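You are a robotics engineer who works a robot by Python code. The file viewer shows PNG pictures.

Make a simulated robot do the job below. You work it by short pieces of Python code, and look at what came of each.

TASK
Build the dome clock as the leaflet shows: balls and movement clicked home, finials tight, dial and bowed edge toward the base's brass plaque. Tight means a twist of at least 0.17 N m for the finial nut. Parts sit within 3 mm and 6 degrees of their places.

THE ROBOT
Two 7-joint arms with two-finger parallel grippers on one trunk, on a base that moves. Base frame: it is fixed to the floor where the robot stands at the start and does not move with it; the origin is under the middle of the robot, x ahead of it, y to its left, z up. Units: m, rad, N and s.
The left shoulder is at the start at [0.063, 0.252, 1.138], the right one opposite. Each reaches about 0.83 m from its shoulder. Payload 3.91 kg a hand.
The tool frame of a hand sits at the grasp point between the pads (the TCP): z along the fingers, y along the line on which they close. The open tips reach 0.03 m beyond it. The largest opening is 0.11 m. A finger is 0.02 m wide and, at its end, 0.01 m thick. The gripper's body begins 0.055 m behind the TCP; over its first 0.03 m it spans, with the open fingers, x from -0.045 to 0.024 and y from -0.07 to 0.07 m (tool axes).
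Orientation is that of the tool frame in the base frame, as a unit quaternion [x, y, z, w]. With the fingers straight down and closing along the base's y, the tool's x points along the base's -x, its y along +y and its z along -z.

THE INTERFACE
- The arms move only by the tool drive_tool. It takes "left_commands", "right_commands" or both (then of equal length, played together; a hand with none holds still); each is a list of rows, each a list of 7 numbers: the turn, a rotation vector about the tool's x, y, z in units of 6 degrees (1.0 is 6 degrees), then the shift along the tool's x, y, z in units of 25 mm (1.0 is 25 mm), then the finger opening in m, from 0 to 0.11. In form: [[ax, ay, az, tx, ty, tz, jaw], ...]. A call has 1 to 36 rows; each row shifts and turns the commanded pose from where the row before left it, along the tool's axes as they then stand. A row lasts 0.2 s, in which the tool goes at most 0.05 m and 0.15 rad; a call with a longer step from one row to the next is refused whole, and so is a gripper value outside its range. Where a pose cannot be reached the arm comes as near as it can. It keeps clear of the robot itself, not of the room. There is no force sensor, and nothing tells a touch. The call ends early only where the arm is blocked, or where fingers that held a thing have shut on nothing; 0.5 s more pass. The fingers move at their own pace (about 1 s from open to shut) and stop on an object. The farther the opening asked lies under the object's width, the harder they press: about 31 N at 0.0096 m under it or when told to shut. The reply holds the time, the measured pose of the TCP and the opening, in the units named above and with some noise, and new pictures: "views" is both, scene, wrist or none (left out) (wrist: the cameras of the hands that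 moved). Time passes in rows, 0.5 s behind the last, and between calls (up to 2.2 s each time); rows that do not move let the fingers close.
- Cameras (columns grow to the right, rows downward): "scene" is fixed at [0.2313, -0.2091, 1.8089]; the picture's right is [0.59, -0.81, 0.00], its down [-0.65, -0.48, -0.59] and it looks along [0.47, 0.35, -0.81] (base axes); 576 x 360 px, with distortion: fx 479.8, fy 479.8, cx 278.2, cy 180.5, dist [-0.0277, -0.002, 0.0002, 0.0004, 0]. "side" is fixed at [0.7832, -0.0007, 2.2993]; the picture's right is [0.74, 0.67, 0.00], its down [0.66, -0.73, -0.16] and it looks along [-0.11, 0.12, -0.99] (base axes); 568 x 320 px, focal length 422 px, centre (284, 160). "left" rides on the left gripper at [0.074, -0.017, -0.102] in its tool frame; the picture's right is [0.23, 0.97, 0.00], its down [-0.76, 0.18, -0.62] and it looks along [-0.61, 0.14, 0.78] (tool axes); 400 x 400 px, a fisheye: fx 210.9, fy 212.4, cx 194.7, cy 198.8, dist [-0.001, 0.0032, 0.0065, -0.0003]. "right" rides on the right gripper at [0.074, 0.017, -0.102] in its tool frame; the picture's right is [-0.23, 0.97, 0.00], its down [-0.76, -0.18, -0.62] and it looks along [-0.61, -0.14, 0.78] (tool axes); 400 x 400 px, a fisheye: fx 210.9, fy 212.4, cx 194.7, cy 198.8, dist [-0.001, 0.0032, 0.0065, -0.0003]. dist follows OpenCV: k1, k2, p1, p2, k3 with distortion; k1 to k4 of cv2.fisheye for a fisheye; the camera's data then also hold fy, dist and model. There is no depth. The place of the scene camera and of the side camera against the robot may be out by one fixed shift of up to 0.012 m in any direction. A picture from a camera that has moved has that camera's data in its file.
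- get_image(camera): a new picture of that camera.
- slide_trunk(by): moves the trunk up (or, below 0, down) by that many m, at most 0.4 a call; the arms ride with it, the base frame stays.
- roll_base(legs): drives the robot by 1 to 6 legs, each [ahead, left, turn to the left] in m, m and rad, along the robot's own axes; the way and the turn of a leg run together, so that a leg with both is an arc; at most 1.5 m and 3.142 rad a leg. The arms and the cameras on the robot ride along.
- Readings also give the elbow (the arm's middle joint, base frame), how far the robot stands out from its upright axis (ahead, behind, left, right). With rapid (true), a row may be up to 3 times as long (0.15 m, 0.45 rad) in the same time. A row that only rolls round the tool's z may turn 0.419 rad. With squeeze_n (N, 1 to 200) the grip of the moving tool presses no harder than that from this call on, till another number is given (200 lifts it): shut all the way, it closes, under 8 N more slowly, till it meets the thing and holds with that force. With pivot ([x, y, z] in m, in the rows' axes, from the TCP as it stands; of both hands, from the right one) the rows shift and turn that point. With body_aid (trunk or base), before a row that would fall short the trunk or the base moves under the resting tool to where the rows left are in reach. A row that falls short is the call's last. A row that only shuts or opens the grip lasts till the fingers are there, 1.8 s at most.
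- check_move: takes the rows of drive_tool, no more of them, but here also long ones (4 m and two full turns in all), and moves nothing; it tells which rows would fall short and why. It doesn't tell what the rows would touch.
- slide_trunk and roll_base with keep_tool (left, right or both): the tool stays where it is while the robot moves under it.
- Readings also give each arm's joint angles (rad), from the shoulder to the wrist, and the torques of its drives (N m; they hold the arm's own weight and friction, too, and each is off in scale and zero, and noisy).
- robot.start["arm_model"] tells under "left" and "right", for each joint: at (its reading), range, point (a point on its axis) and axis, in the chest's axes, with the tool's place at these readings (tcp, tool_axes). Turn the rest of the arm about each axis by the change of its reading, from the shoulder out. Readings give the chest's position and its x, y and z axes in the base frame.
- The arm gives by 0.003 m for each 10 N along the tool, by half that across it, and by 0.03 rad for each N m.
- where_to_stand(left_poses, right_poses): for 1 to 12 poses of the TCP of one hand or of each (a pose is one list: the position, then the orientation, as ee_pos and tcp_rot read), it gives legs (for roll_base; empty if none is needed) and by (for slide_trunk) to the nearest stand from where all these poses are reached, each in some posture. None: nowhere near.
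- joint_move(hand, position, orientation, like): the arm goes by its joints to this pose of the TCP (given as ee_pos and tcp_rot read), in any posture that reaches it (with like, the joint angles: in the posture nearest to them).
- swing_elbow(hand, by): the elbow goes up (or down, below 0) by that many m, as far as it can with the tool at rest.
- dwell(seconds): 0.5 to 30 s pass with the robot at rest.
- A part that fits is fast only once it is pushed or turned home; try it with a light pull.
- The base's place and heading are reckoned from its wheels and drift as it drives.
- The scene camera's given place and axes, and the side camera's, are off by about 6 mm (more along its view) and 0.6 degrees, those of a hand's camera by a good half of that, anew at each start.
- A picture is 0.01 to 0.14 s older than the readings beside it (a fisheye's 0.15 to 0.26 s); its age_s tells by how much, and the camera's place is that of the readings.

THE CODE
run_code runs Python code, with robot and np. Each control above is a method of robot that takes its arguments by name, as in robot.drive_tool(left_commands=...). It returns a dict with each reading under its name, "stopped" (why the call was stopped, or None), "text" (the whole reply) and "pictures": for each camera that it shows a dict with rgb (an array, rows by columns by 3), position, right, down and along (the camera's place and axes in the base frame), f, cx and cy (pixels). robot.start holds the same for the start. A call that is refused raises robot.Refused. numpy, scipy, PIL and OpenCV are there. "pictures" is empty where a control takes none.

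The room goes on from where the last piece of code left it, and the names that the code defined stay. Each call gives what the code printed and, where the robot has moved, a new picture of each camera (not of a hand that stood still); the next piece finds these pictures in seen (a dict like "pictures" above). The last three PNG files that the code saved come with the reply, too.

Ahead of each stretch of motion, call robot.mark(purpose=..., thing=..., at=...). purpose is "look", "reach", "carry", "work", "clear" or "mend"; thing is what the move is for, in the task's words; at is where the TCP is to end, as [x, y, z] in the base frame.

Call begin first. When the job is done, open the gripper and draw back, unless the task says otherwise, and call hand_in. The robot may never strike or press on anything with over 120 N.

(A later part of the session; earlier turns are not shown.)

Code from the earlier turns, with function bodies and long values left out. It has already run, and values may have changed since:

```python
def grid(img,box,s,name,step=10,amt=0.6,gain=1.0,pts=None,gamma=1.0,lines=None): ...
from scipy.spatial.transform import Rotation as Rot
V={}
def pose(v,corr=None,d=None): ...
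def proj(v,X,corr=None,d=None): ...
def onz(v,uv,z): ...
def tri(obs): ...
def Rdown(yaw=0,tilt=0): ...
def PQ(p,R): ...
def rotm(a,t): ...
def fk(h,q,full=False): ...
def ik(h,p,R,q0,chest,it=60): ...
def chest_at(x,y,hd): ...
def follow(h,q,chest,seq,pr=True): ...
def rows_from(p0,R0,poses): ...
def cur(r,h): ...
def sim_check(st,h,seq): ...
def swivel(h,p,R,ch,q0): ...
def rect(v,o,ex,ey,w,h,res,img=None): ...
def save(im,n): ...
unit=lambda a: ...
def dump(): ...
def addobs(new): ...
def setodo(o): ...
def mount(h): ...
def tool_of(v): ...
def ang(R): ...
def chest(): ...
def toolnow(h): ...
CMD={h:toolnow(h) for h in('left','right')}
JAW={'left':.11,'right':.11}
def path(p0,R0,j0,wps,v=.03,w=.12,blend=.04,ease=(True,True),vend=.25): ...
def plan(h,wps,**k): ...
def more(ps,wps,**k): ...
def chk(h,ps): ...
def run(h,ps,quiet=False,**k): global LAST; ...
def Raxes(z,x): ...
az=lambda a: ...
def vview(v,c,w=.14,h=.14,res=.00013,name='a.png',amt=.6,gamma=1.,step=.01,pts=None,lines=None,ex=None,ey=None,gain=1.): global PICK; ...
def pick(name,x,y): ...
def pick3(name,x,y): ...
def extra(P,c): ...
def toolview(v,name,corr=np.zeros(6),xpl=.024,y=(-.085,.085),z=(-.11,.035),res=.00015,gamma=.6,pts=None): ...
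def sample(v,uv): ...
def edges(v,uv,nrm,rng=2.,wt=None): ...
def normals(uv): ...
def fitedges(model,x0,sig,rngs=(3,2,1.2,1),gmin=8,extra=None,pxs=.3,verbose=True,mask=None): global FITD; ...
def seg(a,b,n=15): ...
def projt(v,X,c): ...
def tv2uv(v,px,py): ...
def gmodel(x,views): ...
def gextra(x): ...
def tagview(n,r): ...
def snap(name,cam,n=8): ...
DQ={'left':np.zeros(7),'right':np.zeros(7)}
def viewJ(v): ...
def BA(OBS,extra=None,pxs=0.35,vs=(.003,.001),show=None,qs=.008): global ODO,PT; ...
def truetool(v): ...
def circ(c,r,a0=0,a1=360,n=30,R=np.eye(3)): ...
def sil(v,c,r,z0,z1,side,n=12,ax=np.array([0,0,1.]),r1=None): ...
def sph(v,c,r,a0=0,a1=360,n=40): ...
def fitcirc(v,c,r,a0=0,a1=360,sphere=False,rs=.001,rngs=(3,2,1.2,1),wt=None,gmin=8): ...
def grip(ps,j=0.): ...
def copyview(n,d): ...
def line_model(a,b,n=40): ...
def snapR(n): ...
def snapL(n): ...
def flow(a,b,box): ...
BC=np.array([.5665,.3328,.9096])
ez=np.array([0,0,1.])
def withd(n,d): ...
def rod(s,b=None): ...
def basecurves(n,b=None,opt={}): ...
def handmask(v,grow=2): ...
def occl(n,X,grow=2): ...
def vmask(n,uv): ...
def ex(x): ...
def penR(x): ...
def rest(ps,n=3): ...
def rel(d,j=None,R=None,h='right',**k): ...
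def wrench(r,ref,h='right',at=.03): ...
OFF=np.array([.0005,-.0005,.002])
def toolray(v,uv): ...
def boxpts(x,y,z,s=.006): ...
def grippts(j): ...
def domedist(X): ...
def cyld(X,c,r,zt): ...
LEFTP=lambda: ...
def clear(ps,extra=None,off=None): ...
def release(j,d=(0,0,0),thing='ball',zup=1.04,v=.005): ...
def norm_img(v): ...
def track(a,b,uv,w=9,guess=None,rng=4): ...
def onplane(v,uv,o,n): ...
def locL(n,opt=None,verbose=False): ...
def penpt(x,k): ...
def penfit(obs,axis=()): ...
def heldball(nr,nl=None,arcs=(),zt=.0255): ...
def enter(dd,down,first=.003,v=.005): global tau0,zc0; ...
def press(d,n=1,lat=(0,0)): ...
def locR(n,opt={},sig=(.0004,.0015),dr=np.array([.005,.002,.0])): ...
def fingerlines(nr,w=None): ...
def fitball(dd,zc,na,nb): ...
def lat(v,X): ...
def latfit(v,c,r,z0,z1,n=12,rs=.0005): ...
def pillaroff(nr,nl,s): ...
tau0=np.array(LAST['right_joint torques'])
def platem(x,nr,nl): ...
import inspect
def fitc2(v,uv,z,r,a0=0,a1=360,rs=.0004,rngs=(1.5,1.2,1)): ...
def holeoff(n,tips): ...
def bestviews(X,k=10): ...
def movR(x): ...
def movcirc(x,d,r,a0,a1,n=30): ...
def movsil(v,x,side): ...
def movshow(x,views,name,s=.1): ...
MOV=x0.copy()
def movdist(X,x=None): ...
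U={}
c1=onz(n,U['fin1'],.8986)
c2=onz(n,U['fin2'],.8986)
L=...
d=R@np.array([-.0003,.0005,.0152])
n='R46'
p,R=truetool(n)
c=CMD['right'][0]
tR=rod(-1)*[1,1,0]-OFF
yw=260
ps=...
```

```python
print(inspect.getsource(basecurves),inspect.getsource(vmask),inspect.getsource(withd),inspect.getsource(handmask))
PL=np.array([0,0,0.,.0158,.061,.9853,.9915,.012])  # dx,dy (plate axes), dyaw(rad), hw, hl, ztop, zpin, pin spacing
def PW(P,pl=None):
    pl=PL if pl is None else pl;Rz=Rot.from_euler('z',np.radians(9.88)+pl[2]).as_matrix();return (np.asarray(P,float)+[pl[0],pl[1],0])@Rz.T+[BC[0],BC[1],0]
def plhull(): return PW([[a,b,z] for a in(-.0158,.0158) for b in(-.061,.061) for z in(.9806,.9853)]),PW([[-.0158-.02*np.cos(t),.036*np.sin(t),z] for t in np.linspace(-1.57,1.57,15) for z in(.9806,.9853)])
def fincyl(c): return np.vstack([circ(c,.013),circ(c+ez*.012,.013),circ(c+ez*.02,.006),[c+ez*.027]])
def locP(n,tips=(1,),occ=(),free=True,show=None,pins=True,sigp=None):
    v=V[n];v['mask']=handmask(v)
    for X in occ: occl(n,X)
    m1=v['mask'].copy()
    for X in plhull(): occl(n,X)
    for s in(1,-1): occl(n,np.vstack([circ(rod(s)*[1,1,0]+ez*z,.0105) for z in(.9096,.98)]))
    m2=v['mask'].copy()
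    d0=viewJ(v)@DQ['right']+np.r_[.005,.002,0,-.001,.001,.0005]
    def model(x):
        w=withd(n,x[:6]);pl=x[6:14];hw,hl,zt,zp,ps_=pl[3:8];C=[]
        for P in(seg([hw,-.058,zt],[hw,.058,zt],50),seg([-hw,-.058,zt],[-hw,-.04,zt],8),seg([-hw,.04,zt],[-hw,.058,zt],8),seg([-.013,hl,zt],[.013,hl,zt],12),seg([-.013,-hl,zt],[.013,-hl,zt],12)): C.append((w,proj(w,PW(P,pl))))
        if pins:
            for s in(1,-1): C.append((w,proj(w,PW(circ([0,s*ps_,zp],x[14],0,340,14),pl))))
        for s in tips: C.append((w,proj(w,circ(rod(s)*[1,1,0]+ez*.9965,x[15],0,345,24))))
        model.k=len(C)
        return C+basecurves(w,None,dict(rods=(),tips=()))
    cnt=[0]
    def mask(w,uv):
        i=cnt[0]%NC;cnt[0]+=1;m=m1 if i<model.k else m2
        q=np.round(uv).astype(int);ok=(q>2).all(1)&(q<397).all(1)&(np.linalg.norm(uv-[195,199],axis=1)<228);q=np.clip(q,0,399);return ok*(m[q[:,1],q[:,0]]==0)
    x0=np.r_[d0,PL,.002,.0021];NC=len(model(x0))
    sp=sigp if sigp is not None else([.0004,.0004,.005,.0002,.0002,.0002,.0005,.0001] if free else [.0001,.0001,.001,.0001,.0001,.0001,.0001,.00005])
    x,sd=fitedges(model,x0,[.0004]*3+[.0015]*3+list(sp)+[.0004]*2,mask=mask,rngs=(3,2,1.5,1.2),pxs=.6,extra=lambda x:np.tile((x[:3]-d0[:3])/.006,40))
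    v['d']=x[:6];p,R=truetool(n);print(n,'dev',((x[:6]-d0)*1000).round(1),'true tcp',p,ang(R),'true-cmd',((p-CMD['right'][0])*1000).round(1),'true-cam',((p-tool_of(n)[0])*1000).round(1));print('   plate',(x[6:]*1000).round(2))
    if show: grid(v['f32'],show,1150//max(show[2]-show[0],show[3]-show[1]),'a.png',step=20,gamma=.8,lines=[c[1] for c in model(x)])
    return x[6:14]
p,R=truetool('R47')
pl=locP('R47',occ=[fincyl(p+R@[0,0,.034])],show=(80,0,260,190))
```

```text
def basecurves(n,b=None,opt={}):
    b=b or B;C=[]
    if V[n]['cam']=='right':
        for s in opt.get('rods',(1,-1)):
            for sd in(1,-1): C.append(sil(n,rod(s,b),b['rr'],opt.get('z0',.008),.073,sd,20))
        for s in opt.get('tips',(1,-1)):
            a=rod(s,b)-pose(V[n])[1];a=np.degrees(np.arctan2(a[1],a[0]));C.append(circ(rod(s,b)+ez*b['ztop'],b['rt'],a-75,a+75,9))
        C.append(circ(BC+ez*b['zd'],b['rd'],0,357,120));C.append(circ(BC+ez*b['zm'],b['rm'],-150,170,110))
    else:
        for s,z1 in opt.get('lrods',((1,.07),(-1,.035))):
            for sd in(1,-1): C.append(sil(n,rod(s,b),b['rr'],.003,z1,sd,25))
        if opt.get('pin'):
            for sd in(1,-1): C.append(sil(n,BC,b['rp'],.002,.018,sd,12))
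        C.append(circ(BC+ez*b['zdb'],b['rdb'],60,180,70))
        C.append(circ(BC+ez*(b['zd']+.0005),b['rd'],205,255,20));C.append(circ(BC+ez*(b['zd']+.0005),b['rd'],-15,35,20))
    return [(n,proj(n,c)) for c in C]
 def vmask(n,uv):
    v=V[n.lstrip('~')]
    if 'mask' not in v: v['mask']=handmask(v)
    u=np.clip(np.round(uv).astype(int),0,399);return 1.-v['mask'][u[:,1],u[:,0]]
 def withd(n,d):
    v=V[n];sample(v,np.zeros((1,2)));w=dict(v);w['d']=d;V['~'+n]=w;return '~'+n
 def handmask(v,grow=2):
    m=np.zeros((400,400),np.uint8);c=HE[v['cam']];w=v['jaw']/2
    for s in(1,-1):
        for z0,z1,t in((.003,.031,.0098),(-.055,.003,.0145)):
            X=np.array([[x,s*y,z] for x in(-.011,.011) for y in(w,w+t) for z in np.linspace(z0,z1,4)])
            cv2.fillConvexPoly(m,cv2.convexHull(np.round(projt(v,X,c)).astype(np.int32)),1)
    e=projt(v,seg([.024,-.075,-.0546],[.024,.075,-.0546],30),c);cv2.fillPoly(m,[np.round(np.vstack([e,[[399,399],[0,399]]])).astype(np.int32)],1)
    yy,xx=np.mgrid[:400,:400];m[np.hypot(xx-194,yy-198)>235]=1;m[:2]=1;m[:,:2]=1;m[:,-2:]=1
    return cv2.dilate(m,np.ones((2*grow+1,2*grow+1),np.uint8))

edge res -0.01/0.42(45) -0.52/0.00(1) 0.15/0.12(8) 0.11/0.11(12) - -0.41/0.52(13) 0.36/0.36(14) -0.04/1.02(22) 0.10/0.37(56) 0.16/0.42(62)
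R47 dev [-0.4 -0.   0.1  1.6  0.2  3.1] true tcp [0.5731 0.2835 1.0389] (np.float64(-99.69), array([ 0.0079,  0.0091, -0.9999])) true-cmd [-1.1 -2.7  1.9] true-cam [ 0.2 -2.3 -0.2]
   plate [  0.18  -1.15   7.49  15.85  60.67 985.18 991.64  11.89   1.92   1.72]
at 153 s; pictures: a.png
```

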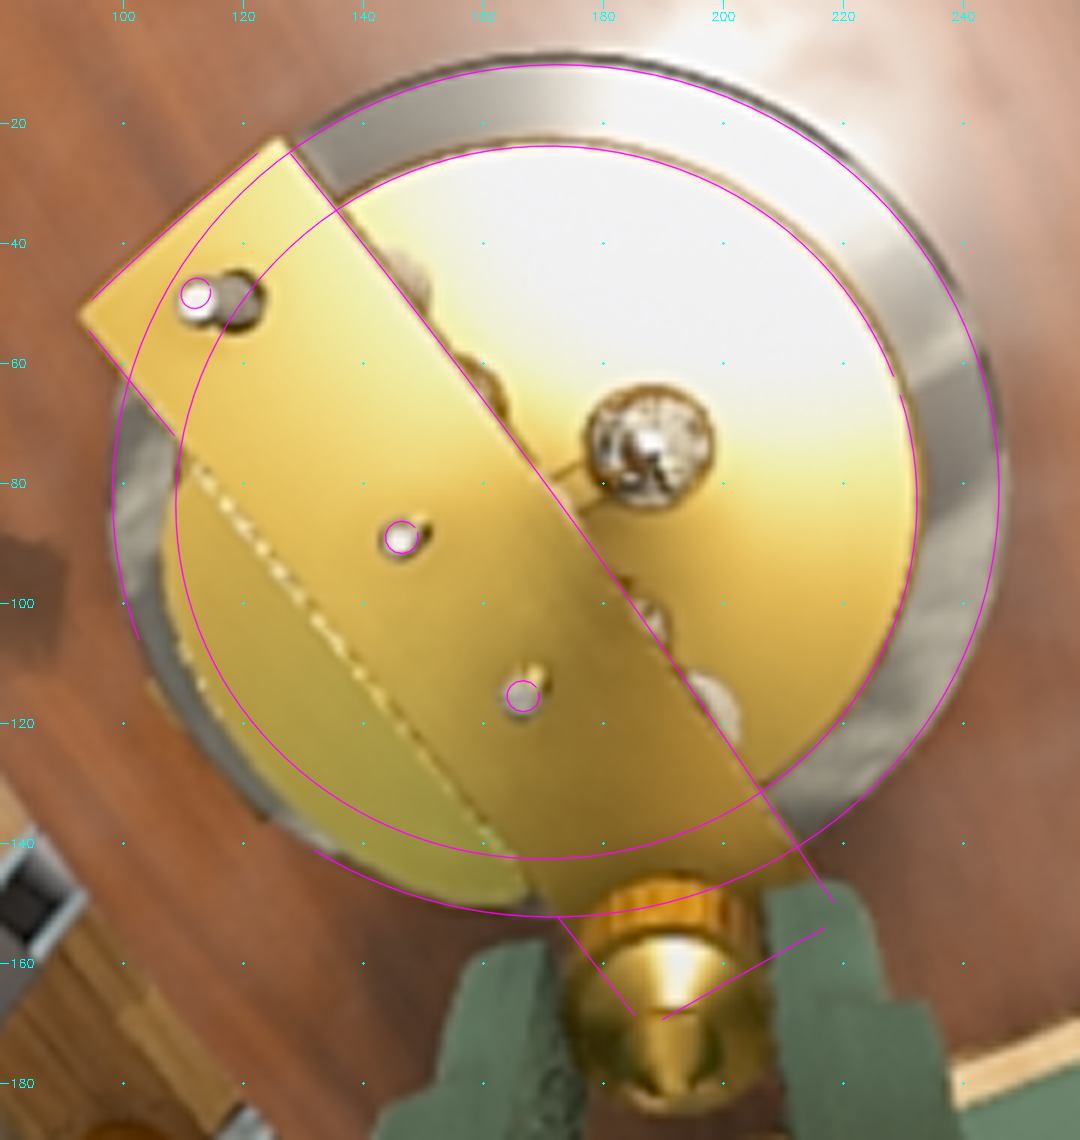

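```python
src=inspect.getsource(locP)
src=src.replace("pins=True,sigp=None)","pins=True,sigp=None,pts=())").replace("extra=lambda x:np.tile((x[:3]-d0[:3])/.006,40))","extra=lambda x:np.concatenate([np.tile((x[:3]-d0[:3])/.006,40)]+[np.tile((proj(withd(n,x[:6]),X)-uv)/.6,40) for X,uv in pts]))")
exec(src);locP_src=src
t,rt,ut=fitc2('R47',(112.3,49.7),.9965,.0022,rngs=(1.2,1));print(ut,rt)
PL[:2]=.0003,-.0003
pl=locP('R47',tips=(),occ=[fincyl(p+R@[0,0,.034])],show=(80,0,260,190),pts=[(rod(1)*[1,1,0]+ez*.9965,ut)])
def finm(x,nr,nl,lr=((1,),(100,330))):
    c=x[:3];r,h=x[3:5];C=[]
    if nr:
        a=c-pose(V[nr])[1];a=np.degrees(np.arctan2(a[1],a[0]))
        C+=[(nr,proj(nr,circ(c+ez*h,r,a-55,a+55,20))),(nr,proj(nr,circ(c+ez*h,r,a+180-50,a+180+50,20))),(nr,proj(nr,circ(c,r,a+180-60,a+180+60,20)))]
    if nl:
        a=c-pose(V[nl])[1];a=np.degrees(np.arctan2(a[1],a[0]))
        for s in lr[0]:C.append((nl,proj(nl,sil(nl,c,r,.001,h-.002,s,10))))
        C.append((nl,proj(nl,circ(c,r,a-40,a+60,14))))
    return C
p,R=truetool('R47')
xf,sd=fitedges(lambda x:finm(x,'R47','L47',((-1,),)),np.r_[p+R@[0,-.0007,.0335],.0126,.011],[.002,.002,.002,.0002,.001]);print(xf,sd,(xf[:3]-p)@R,(xf[:3]-rod(-1))*1000)
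C=finm(xf,'R47','L47',((-1,),))
a=grid(V['R47']['f32'],(165,138,220,193),11,None,lines=[c[1] for c in C if c[0]=='R47'],gamma=.7)
b=vview('L47',rod(-1)*[1,1,0]+[0,0,1.005],.0605,.0605,.0001,'b.png',step=.005,gamma=.7,lines=[circ(xf[:3],xf[3]),circ(xf[:3]+ez*xf[4],xf[3]),seg(xf[:3],xf[:3]+ez*.027,2)])
print(a.shape,b.shape);save(np.hstack([a[:600],b[:600]]),'b.png')
```

```text
[112.5046  49.82  ] 0.001982745370560976
edge res -0.04/0.46(45) - 0.05/0.11(8) 0.09/0.11(12) - -0.16/0.43(11) 0.27/0.38(14) 0.20/0.54(56) 0.35/0.49(64)
R47 dev [-4.9 -0.1  0.2  1.5 -0.8  2.2] true tcp [0.5734 0.2845 1.0392] (np.float64(-99.69), array([ 0.0062,  0.0051, -1.    ])) true-cmd [-0.8 -1.8  2.2] true-cam [ 0.4 -1.4  0.2]
   plate [  0.49  -0.31   7.38  15.83  60.5  985.21 991.54  11.95   2.04   2.1 ]
edge res -0.00/0.33(14) -0.07/0.36(18) 0.12/0.40(19) -0.68/0.08(2) -0.04/0.30(14)
[0.5743 0.2873 1.0054 0.0108 0.0153] [0.0001 0.0001 0.0001 0.0001 0.0003] [0.0027 0.0002 0.0339] [-0.4368  1.5644 95.7689]
(605, 605, 3) (605, 605, 3)
at 153 s; pictures: a.png, b.png
```

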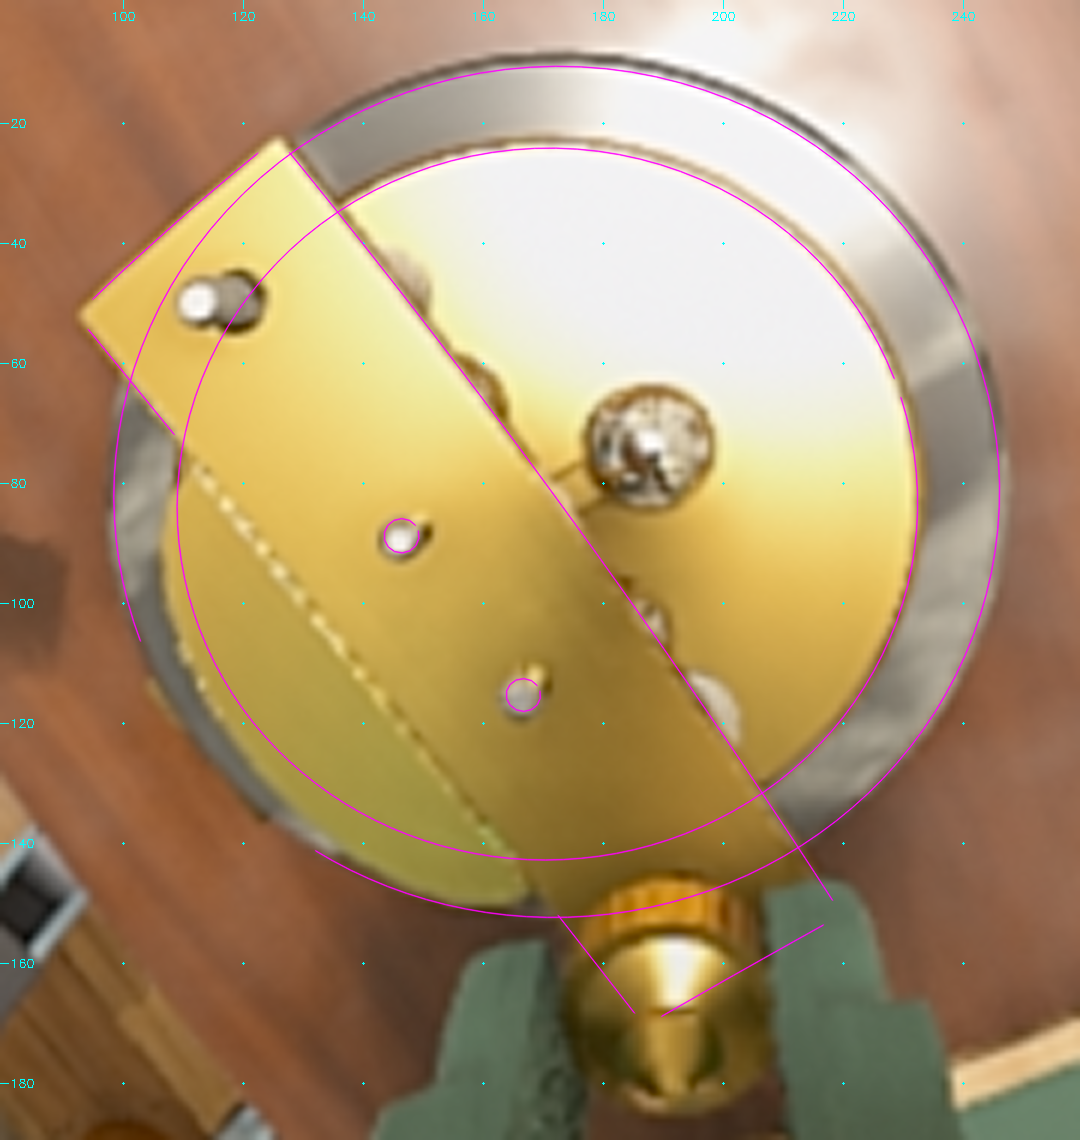

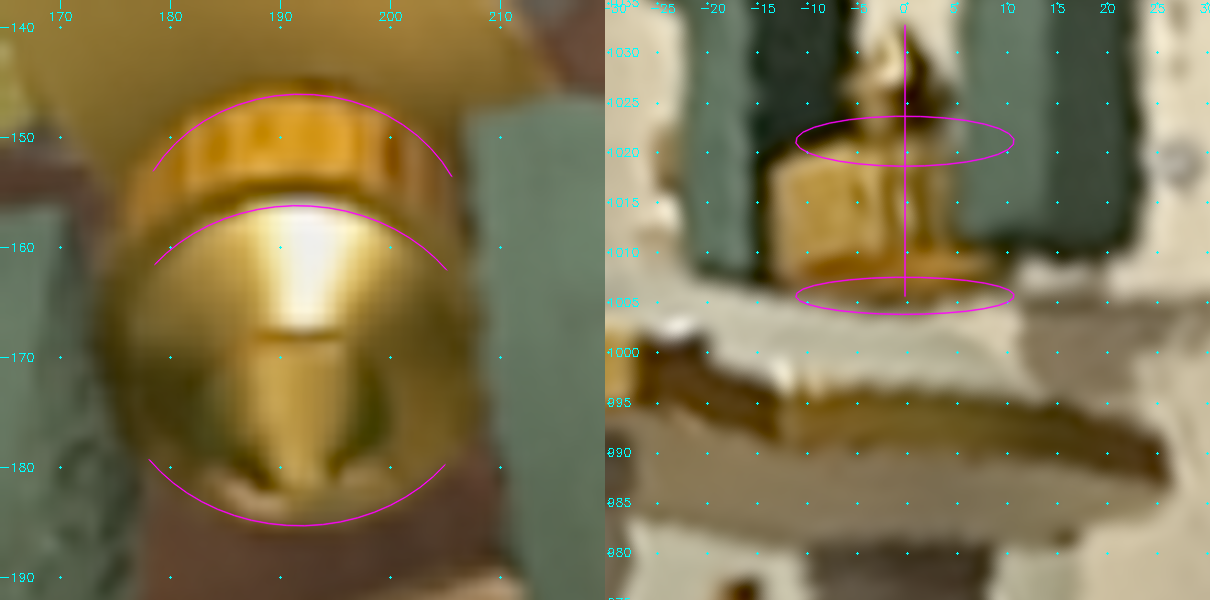

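```python
p6,R6=truetool('R46')
c6,r6,u6=fitc2('R46',(191.3,169.2),p6[2]-.0207,.0124,rngs=(1.2,1));print(u6,r6,(c6-p6)@R6)
for tz in(.0197,.0207,.0217):
    cc=onz('R47',u6,p[2]-tz);print(tz,(cc-p)@R,(cc-rod(-1))[:2]*1000,'lat',(cc-rod(-1))@np.cross(unit((rod(-1)-pose(V['L47'])[1])*[1,1,0]),ez)*1000)
cc=onz('R47',u6,p[2]-.0207);L=[circ(cc,.0124),circ(cc-ez*.0113,.0124),seg(cc-ez*.0113,cc+ez*.0148,2)]
a=grid(V['R47']['f32'],(165,138,220,193),11,None,lines=[proj('R47',l) for l in L],gamma=.7)
b=vview('L47',rod(-1)*[1,1,0]+[0,0,1.005],.0605,.0605,.0001,'b.png',step=.005,gamma=.7,lines=L+fingerlines('R47'))
save(np.hstack([a[:600],b[:600]]),'b.png')
for m in('L36','L37','L38','L47'): print(m,latfit(m,rod(-1),.0093,.04,.06)[1:],latfit(m,rod(-1),.0025,.078,.085)[1:] if m!='L47' else '',latfit(m,rod(1),.0093,.02,.06)[1:])
```

```text
[191.1439 169.9119] 0.012239536387052975 [ 0.0027 -0.0001  0.0207]
0.0197 [0.0033 0.0001 0.0197] [-0.6034  2.0441] lat -0.36353015540218303
0.0207 [ 0.0027 -0.0001  0.0207] [-0.8463  1.5093] lat 0.09099990583319946
0.0217 [ 0.0021 -0.0002  0.0217] [-1.0892  0.9744] lat 0.5455299670687551
L36 (np.float64(-0.0004968453434013581), np.float64(0.008949773480579811)) (np.float64(0.0011250005461342044), np.float64(0.0010838766329542017)) (np.float64(-0.0002939721401262659), np.float64(0.008950303995821066))
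L37 (np.float64(-0.0007115035048514397), np.float64(0.008926720108716753)) (np.float64(0.0011044204558587033), np.float64(0.0010287297656020376)) (np.float64(-0.0005953948918969997), np.float64(0.008901962622560787))
L38 (np.float64(-0.0005582784618972729), np.float64(0.008790288344978171)) (np.float64(-0.0002620292763449834), np.float64(0.0023967497238584776)) (np.float64(-0.00041108745702474956), np.float64(0.008916551719820006))
L47 (np.float64(-0.0005564945754605696), np.float64(0.008723957233743153))  (np.float64(-0.00038903267761641885), np.float64(0.008957254480372368))
at 153 s; pictures: b.png
```

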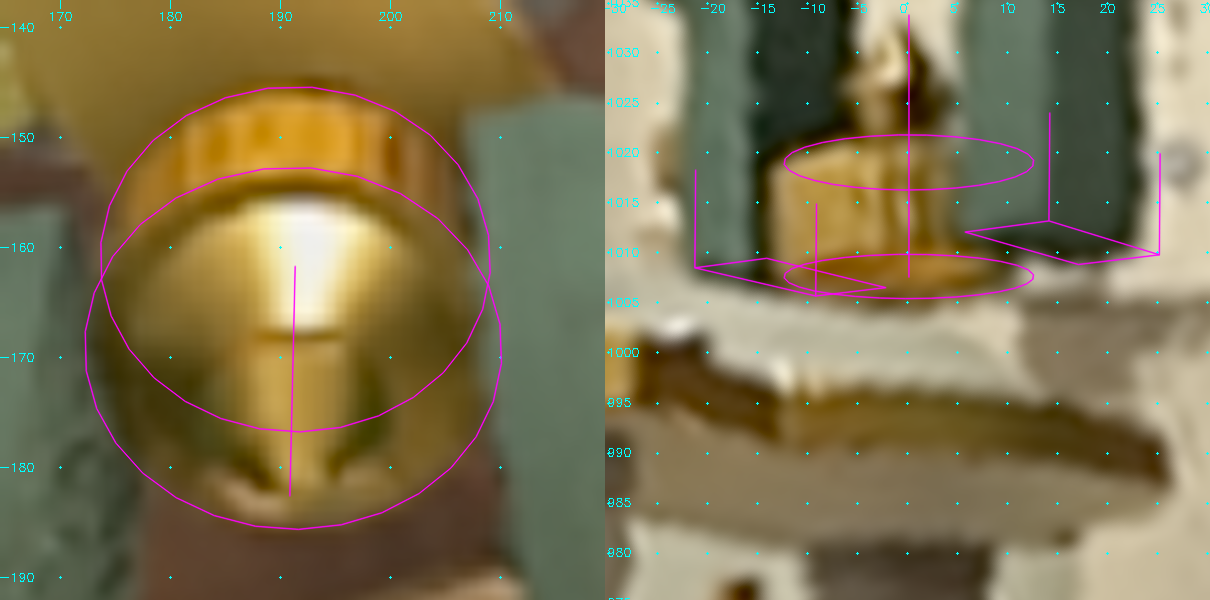

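```python
FT=np.array([.0025,-.0002,.032])
F,dz=enter([.0005,-.0018],.014,first=.005)
snapR('R48');snapL('L48');locL('L48')
def finshow(nr,nl,s=-1,tipuv=None,show=None):
    p,R=truetool(nr)
    X=rod(-s)*[1,1,0]+ez*.9965
    t,rt,ut=fitc2(nr,proj(nr,X) if tipuv is None else tipuv,.9965,.0021,rngs=(2,1.5,1.2,1));print(ut,rt)
    pl=locP(nr,tips=(),occ=[fincyl(p+R@FT)],show=show,pts=[(X,ut)])
    p,R=truetool(nr);cc=p+R@FT;print('finial bottom',cc,'off',((cc-rod(s))*1000)[:2].round(1))
    L=[circ(cc,.012),circ(cc+ez*.0113,.012),seg(cc,cc+ez*.026,2)]
    a=grid(V[nr]['f32'],(165,138,220,193),11,None,lines=[proj(nr,l) for l in L],gamma=.7)
    b=vview(nl,rod(s)*[1,1,0]+[0,0,1.],.0605,.0605,.0001,'b.png',step=.005,gamma=.7,lines=L)
    save(np.hstack([a[:600],b[:600]]),'b.png')
PL[:]=[.0004,-.0003,.006,.0158,.0606,.9853,.9915,.01195]
finshow('R48','L48',show=(70,0,260,190))
```

```text
right t 154.3 stop None tcp [0.5748 0.2843 1.0243] err mm [ 0.1 -0.1  1.3] rot err [-0.1 -0.3  1.5] read-cam [ 0.7  1.5 -0.1] jaw 0.0241
   q [2.206, 0.129, -1.545, 1.613, 1.744, -1.613, -2.791] tau [17.41, 2.14, 8.07, 0.11, 0.01, 0.11, 0.14] elbow [0.5994, -0.0201, 1.201] chest [0.1961, 0.1479, 1.1478]
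F [ 0.4  0.8 -1.5] went 0.014757455969281796
L48 dev [-0.4  0.  -0.3  0.1 -0.1 -0.1] n 9 rms 0.08
[102.9837  49.1036] 0.0020164680861749075
edge res -0.04/0.50(44) - 0.12/0.20(8) 0.07/0.07(12) - -0.24/0.36(14) 0.23/0.46(13) 0.19/0.60(55) 0.37/0.41(66)
R48 dev [-4.9 -0.   0.2 -0.  -0.3  1.3] true tcp [0.574  0.2836 1.0256] (np.float64(-99.64), array([ 0.0074,  0.0039, -1.    ])) true-cmd [-0.7 -0.8  2.6] true-cam [-0.8 -0.6  1.3]
   plate [  0.67  -0.33  11.39  15.76  60.47 985.11 992.72  11.9    1.62   2.1 ]
finial bottom [0.5745 0.2863 0.9936] off [-0.2  0.6]
at 154 s; pictures: scene, right, side, a.png, b.png
```

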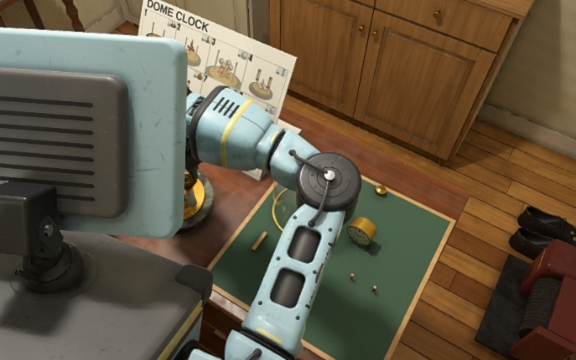

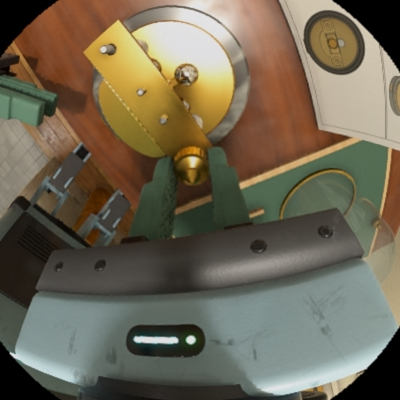

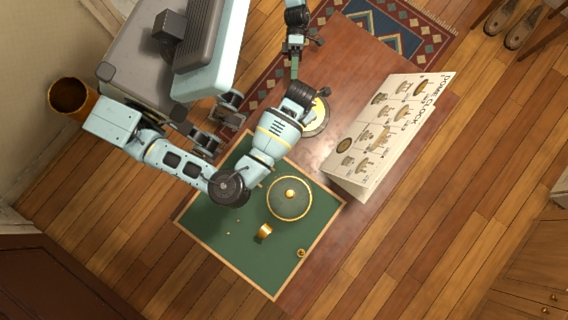

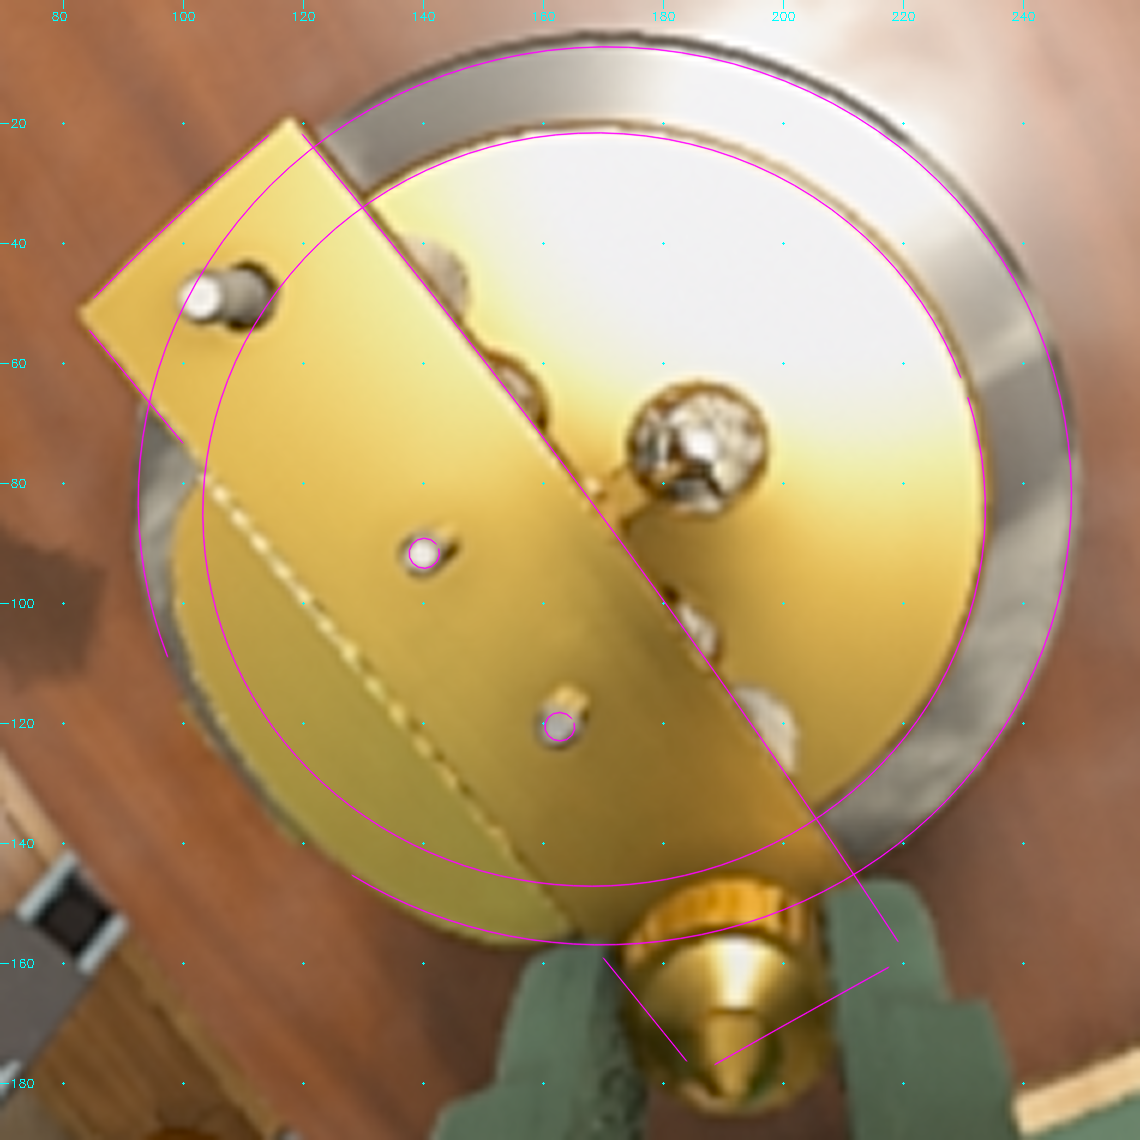

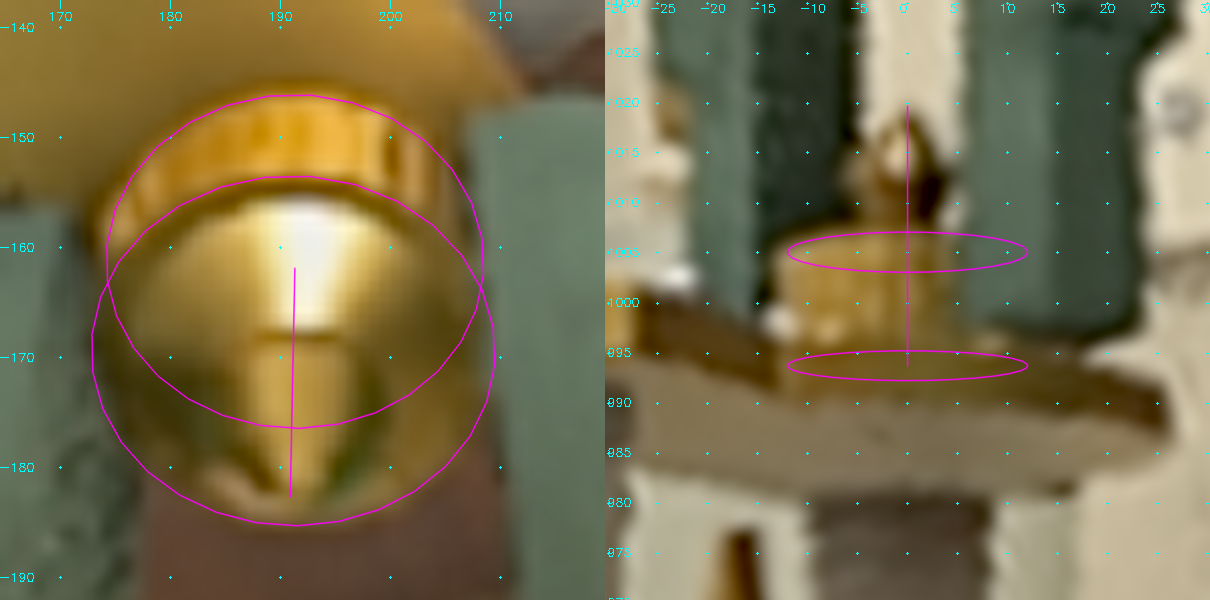

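```python
F,dz=press(.005,n=1)
snapR('R49');snapL('L49');locL('L49')
finshow('R49','L49',show=(70,0,260,190))
```

```text
right t 155.2 stop None tcp [0.5748 0.2842 1.0243] err mm [ 0.1 -0.2  6.3] rot err [ 1.5 -1.5  1.1] read-cam [ 0.7  1.6 -0.1] jaw 0.0241
   q [2.203, 0.129, -1.543, 1.611, 1.74, -1.613, -2.793] tau [12.71, 1.59, 4.51, 0.41, 0.04, 0.38, 0.08] elbow [0.5994, -0.0201, 1.201] chest [0.1955, 0.1474, 1.148]
F [ 0.7 -0.3 10. ] went 0.014801910311131206
L49 dev [-0.7 -0.6  0.4  0.3  0.2 -0. ] n 9 rms 1.12
[101.9631  49.2561] 0.0020119861525667885
edge res -0.03/0.42(44) - 0.16/0.20(8) -0.01/0.09(12) - -0.27/0.60(13) 0.17/0.42(13) 0.28/0.58(56) 0.27/0.46(66)
R49 dev [-6.1 -0.   0.2 -0.2 -1.6  2.7] true tcp [0.5739 0.2838 1.0237] (np.float64(-99.66), array([ 0.0081,  0.0044, -1.    ])) true-cmd [-0.8 -0.6  5.7] true-cam [-0.9 -0.5 -0.6]
   plate [  0.67  -0.43  11.47  15.83  60.55 985.19 991.96  11.9    1.77   2.1 ]
finial bottom [0.5744 0.2864 0.9917] off [-0.3  0.7]
at 155 s; pictures: scene, side, a.png, b.png
```

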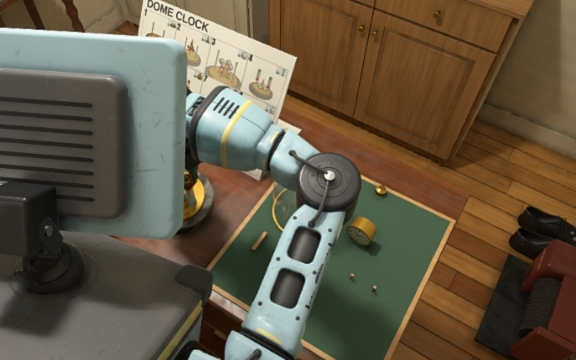

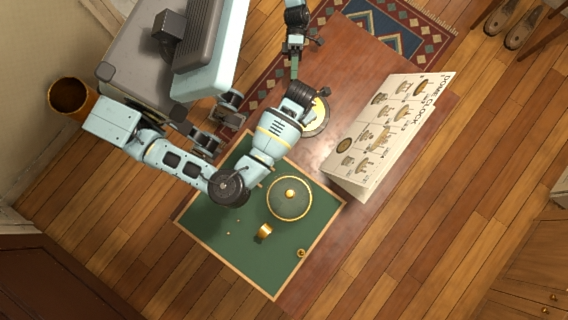

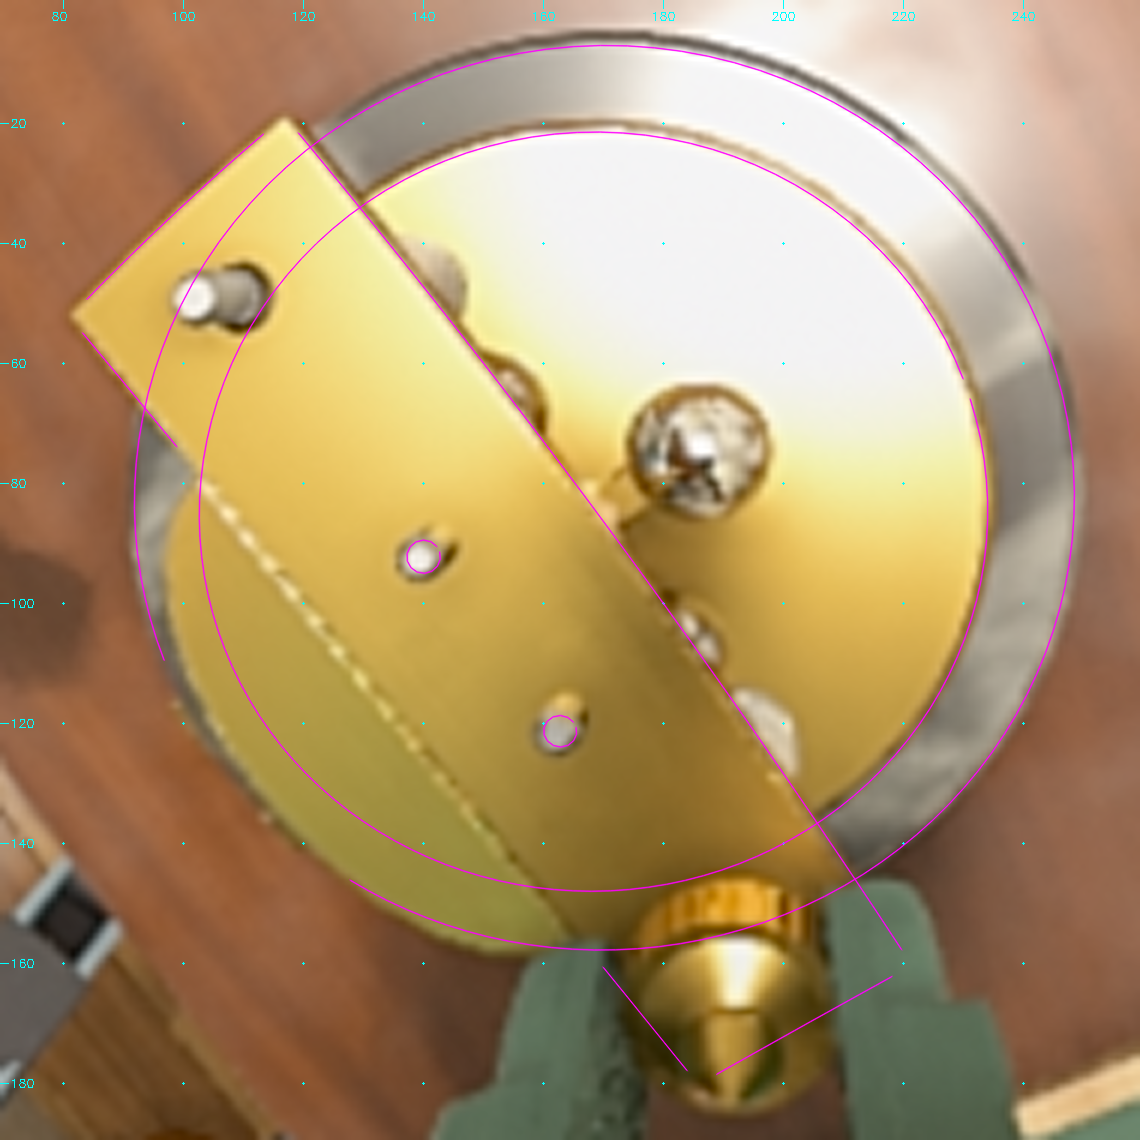

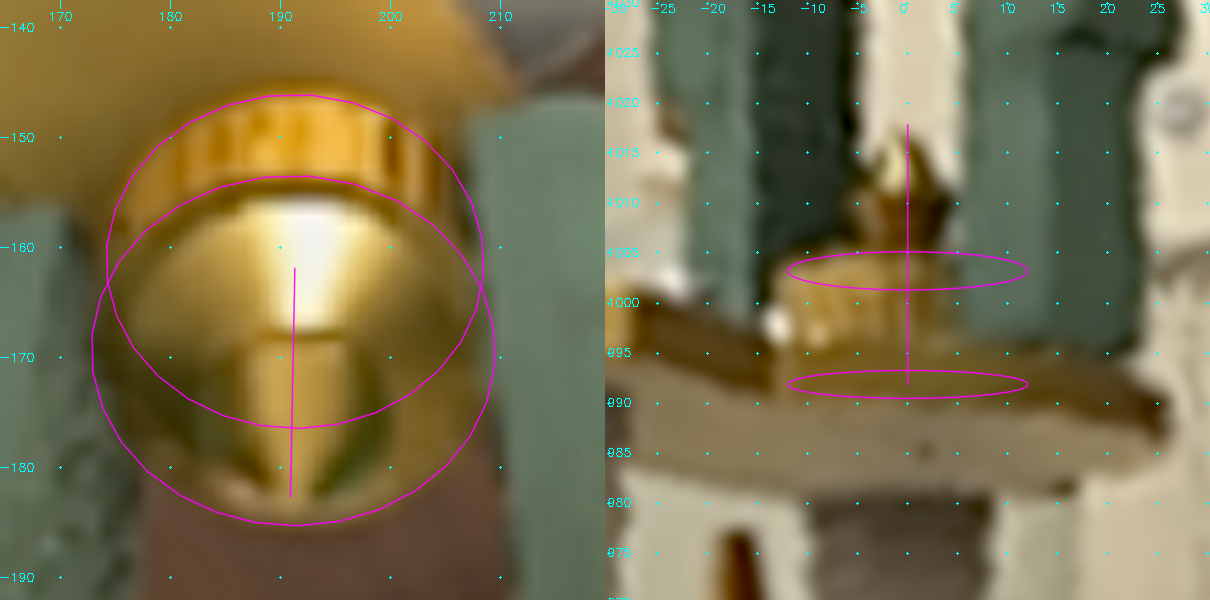

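```python
def screwps(deg,dz=0.,piv=(0,0),w=.25,lat=(0,0),j=None,start=None,ease=True):
    c,R=start or CMD['right'];pv=np.array([piv[0],piv[1],0]);A=c+R@pv;a=np.radians(deg)
    n=int(np.ceil(abs(a)/w+(1 if ease and abs(a)>w else 0)));wt=np.ones(n)
    if ease and n>2: wt[0]=wt[-1]=.5
    ps=[]
    for s in np.cumsum(wt)/wt.sum():
        Rn=Rot.from_euler('z',-a*s).as_matrix()@R;ps.append((A+np.array([lat[0],lat[1],-dz])*s-Rn@pv,Rn,JAW['right'] if j is None else j))
    return ps
def yawnow(): R=CMD['right'][1];return np.degrees(np.arctan2(-R[1,0],-R[0,0]))
def fintip(nl,s,name='b.png'):
    return vview(nl,rod(s)*[1,1,0]+[0,0,1.],.06,.06,.0001,name,step=.005,gamma=.7)
robot.mark(purpose="work",thing="finial",at=list(CMD['right'][0]))
ps=screwps(140,0,(.0024,0))
try: r=run('right',rest(ps,1))
except robot.Refused as e:
    print('refused',e);r=run('right',rest(screwps(140,0,(.0024,0),w=.148),1))
print(wrench(r,tau0),yawnow())
snapR('R50');snapL('L50');locL('L50')
save(np.hstack([fintip('L49',-1),fintip('L50',-1)]),'b.png')
grid(V['R50']['f32'],(70,60,330,260),4,'a.png',step=20,gamma=.8)
```

```text
right t 157.9 stop None tcp [0.5731 0.2872 1.0228] err mm [-0.8 -1.6  4.8] rot err [-3.9 -0.3  1.4] read-cam [2.3 1.8 1.1] jaw 0.0241
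   q [2.351, 0.108, -1.712, 1.599, 1.883, -1.468, -0.387] tau [12.7, 0.92, 5.94, -0.97, 0.09, 1.59, 0.11] elbow [0.5863, -0.013, 1.2384] chest [0.195, 0.146, 1.1469]
[ 1.1 -5.6  8.9] 120.00000000000001
L50 dev [-1.  -1.  -0.1  0.5  0.1  0.3] n 9 rms 0.79
at 158 s; pictures: scene, right, side, b.png, a.png
```

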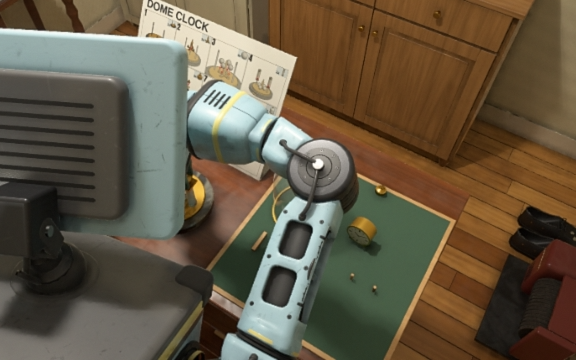

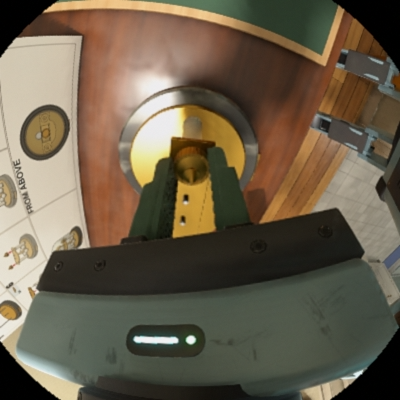

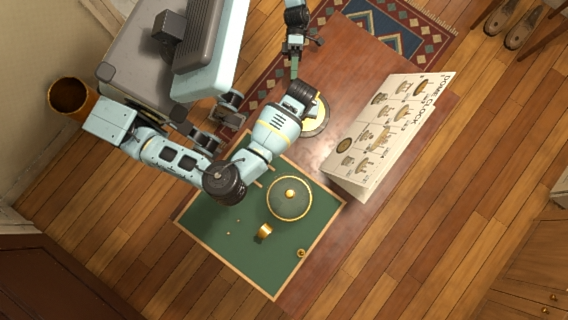

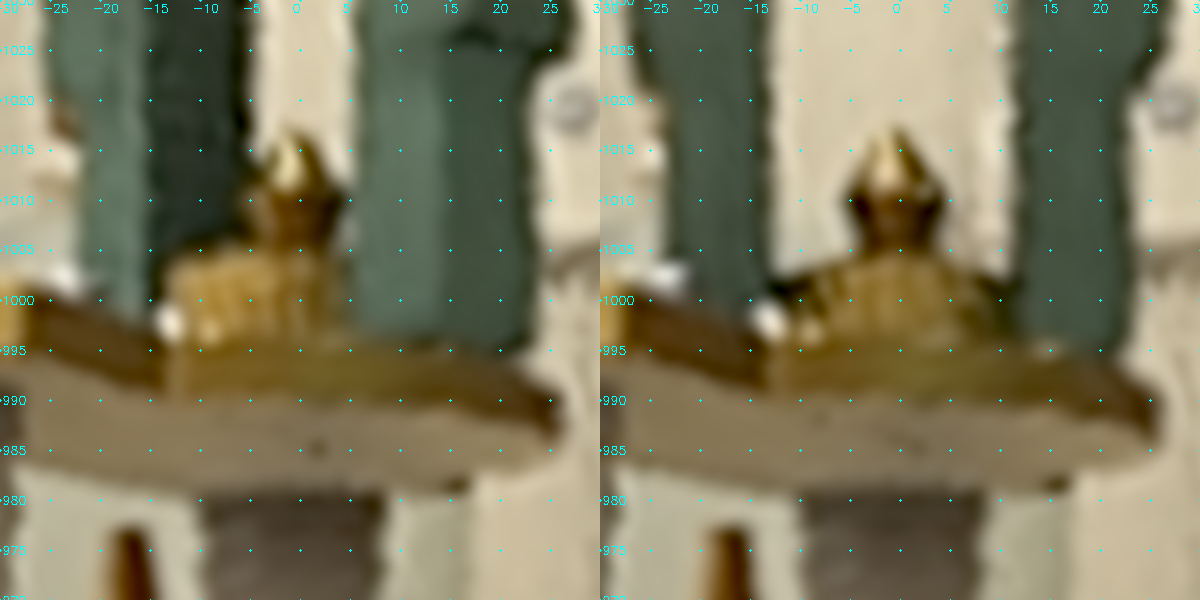

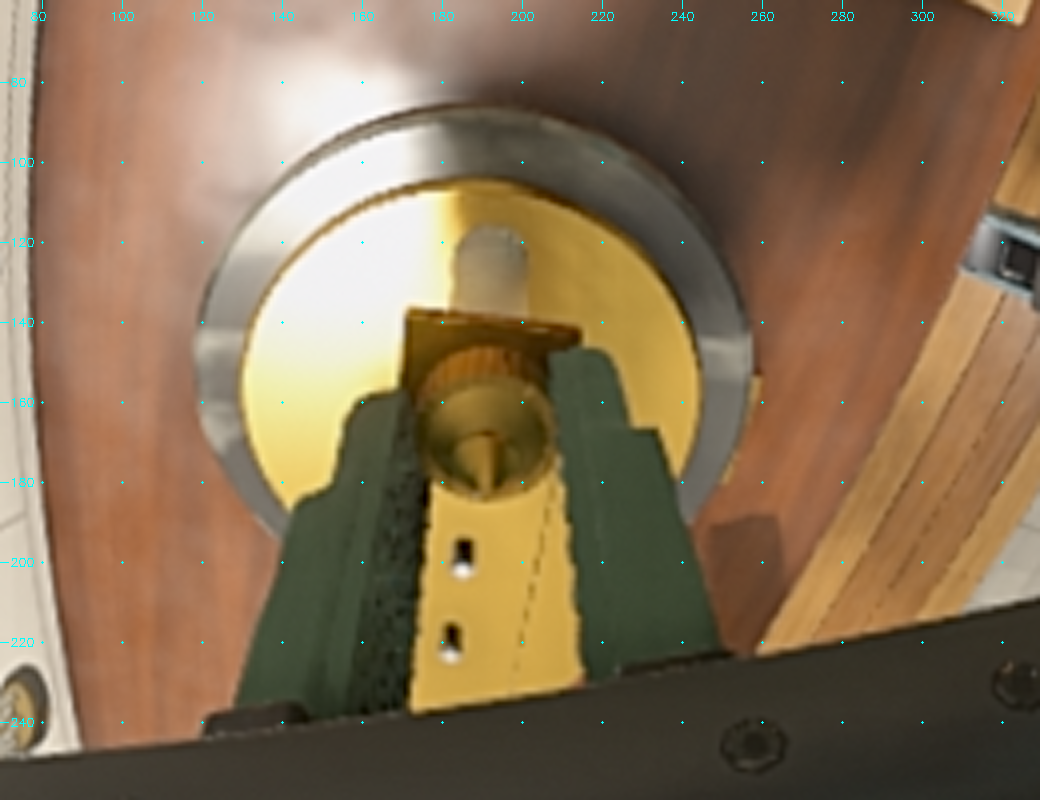

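```python
PIV=(.0017,-.0002)
ps=screwps(30,0,PIV,lat=(0,-.0013),ease=False,w=.2);ps+=screwps(150,0.,PIV,start=ps[-1][:2],w=.3)
r=run('right',rest(ps,1))
print(wrench(r,tau0),yawnow())
snapR('R51');snapL('L51');locL('L51')
save(np.hstack([fintip('L50',-1),fintip('L51',-1)]),'b.png')
grid(V['R51']['f32'],(70,0,330,220),4,'a.png',step=20,gamma=.8)
```

```text
right t 160.9 stop None tcp [0.575  0.2834 1.0232] err mm [-0.9 -1.4  5.2] rot err [3.3 4.2 5. ] read-cam [-0.5  3.3 -0.3] jaw 0.0241
   q [2.667, 0.014, -2.086, 1.606, 2.26, -1.145, 2.566] tau [12.93, 4.13, 3.38, -3.2, -0.67, 1.31, 0.13] elbow [0.5413, -0.0001, 1.3205] chest [0.1944, 0.1478, 1.1458]
[-4.6 -4.2  9.1] -59.99999999999999
L51 dev [-1.  -0.5  0.3  0.5  0.6  0.2] n 9 rms 0.68
at 161 s; pictures: scene, right, side, b.png, a.png
```

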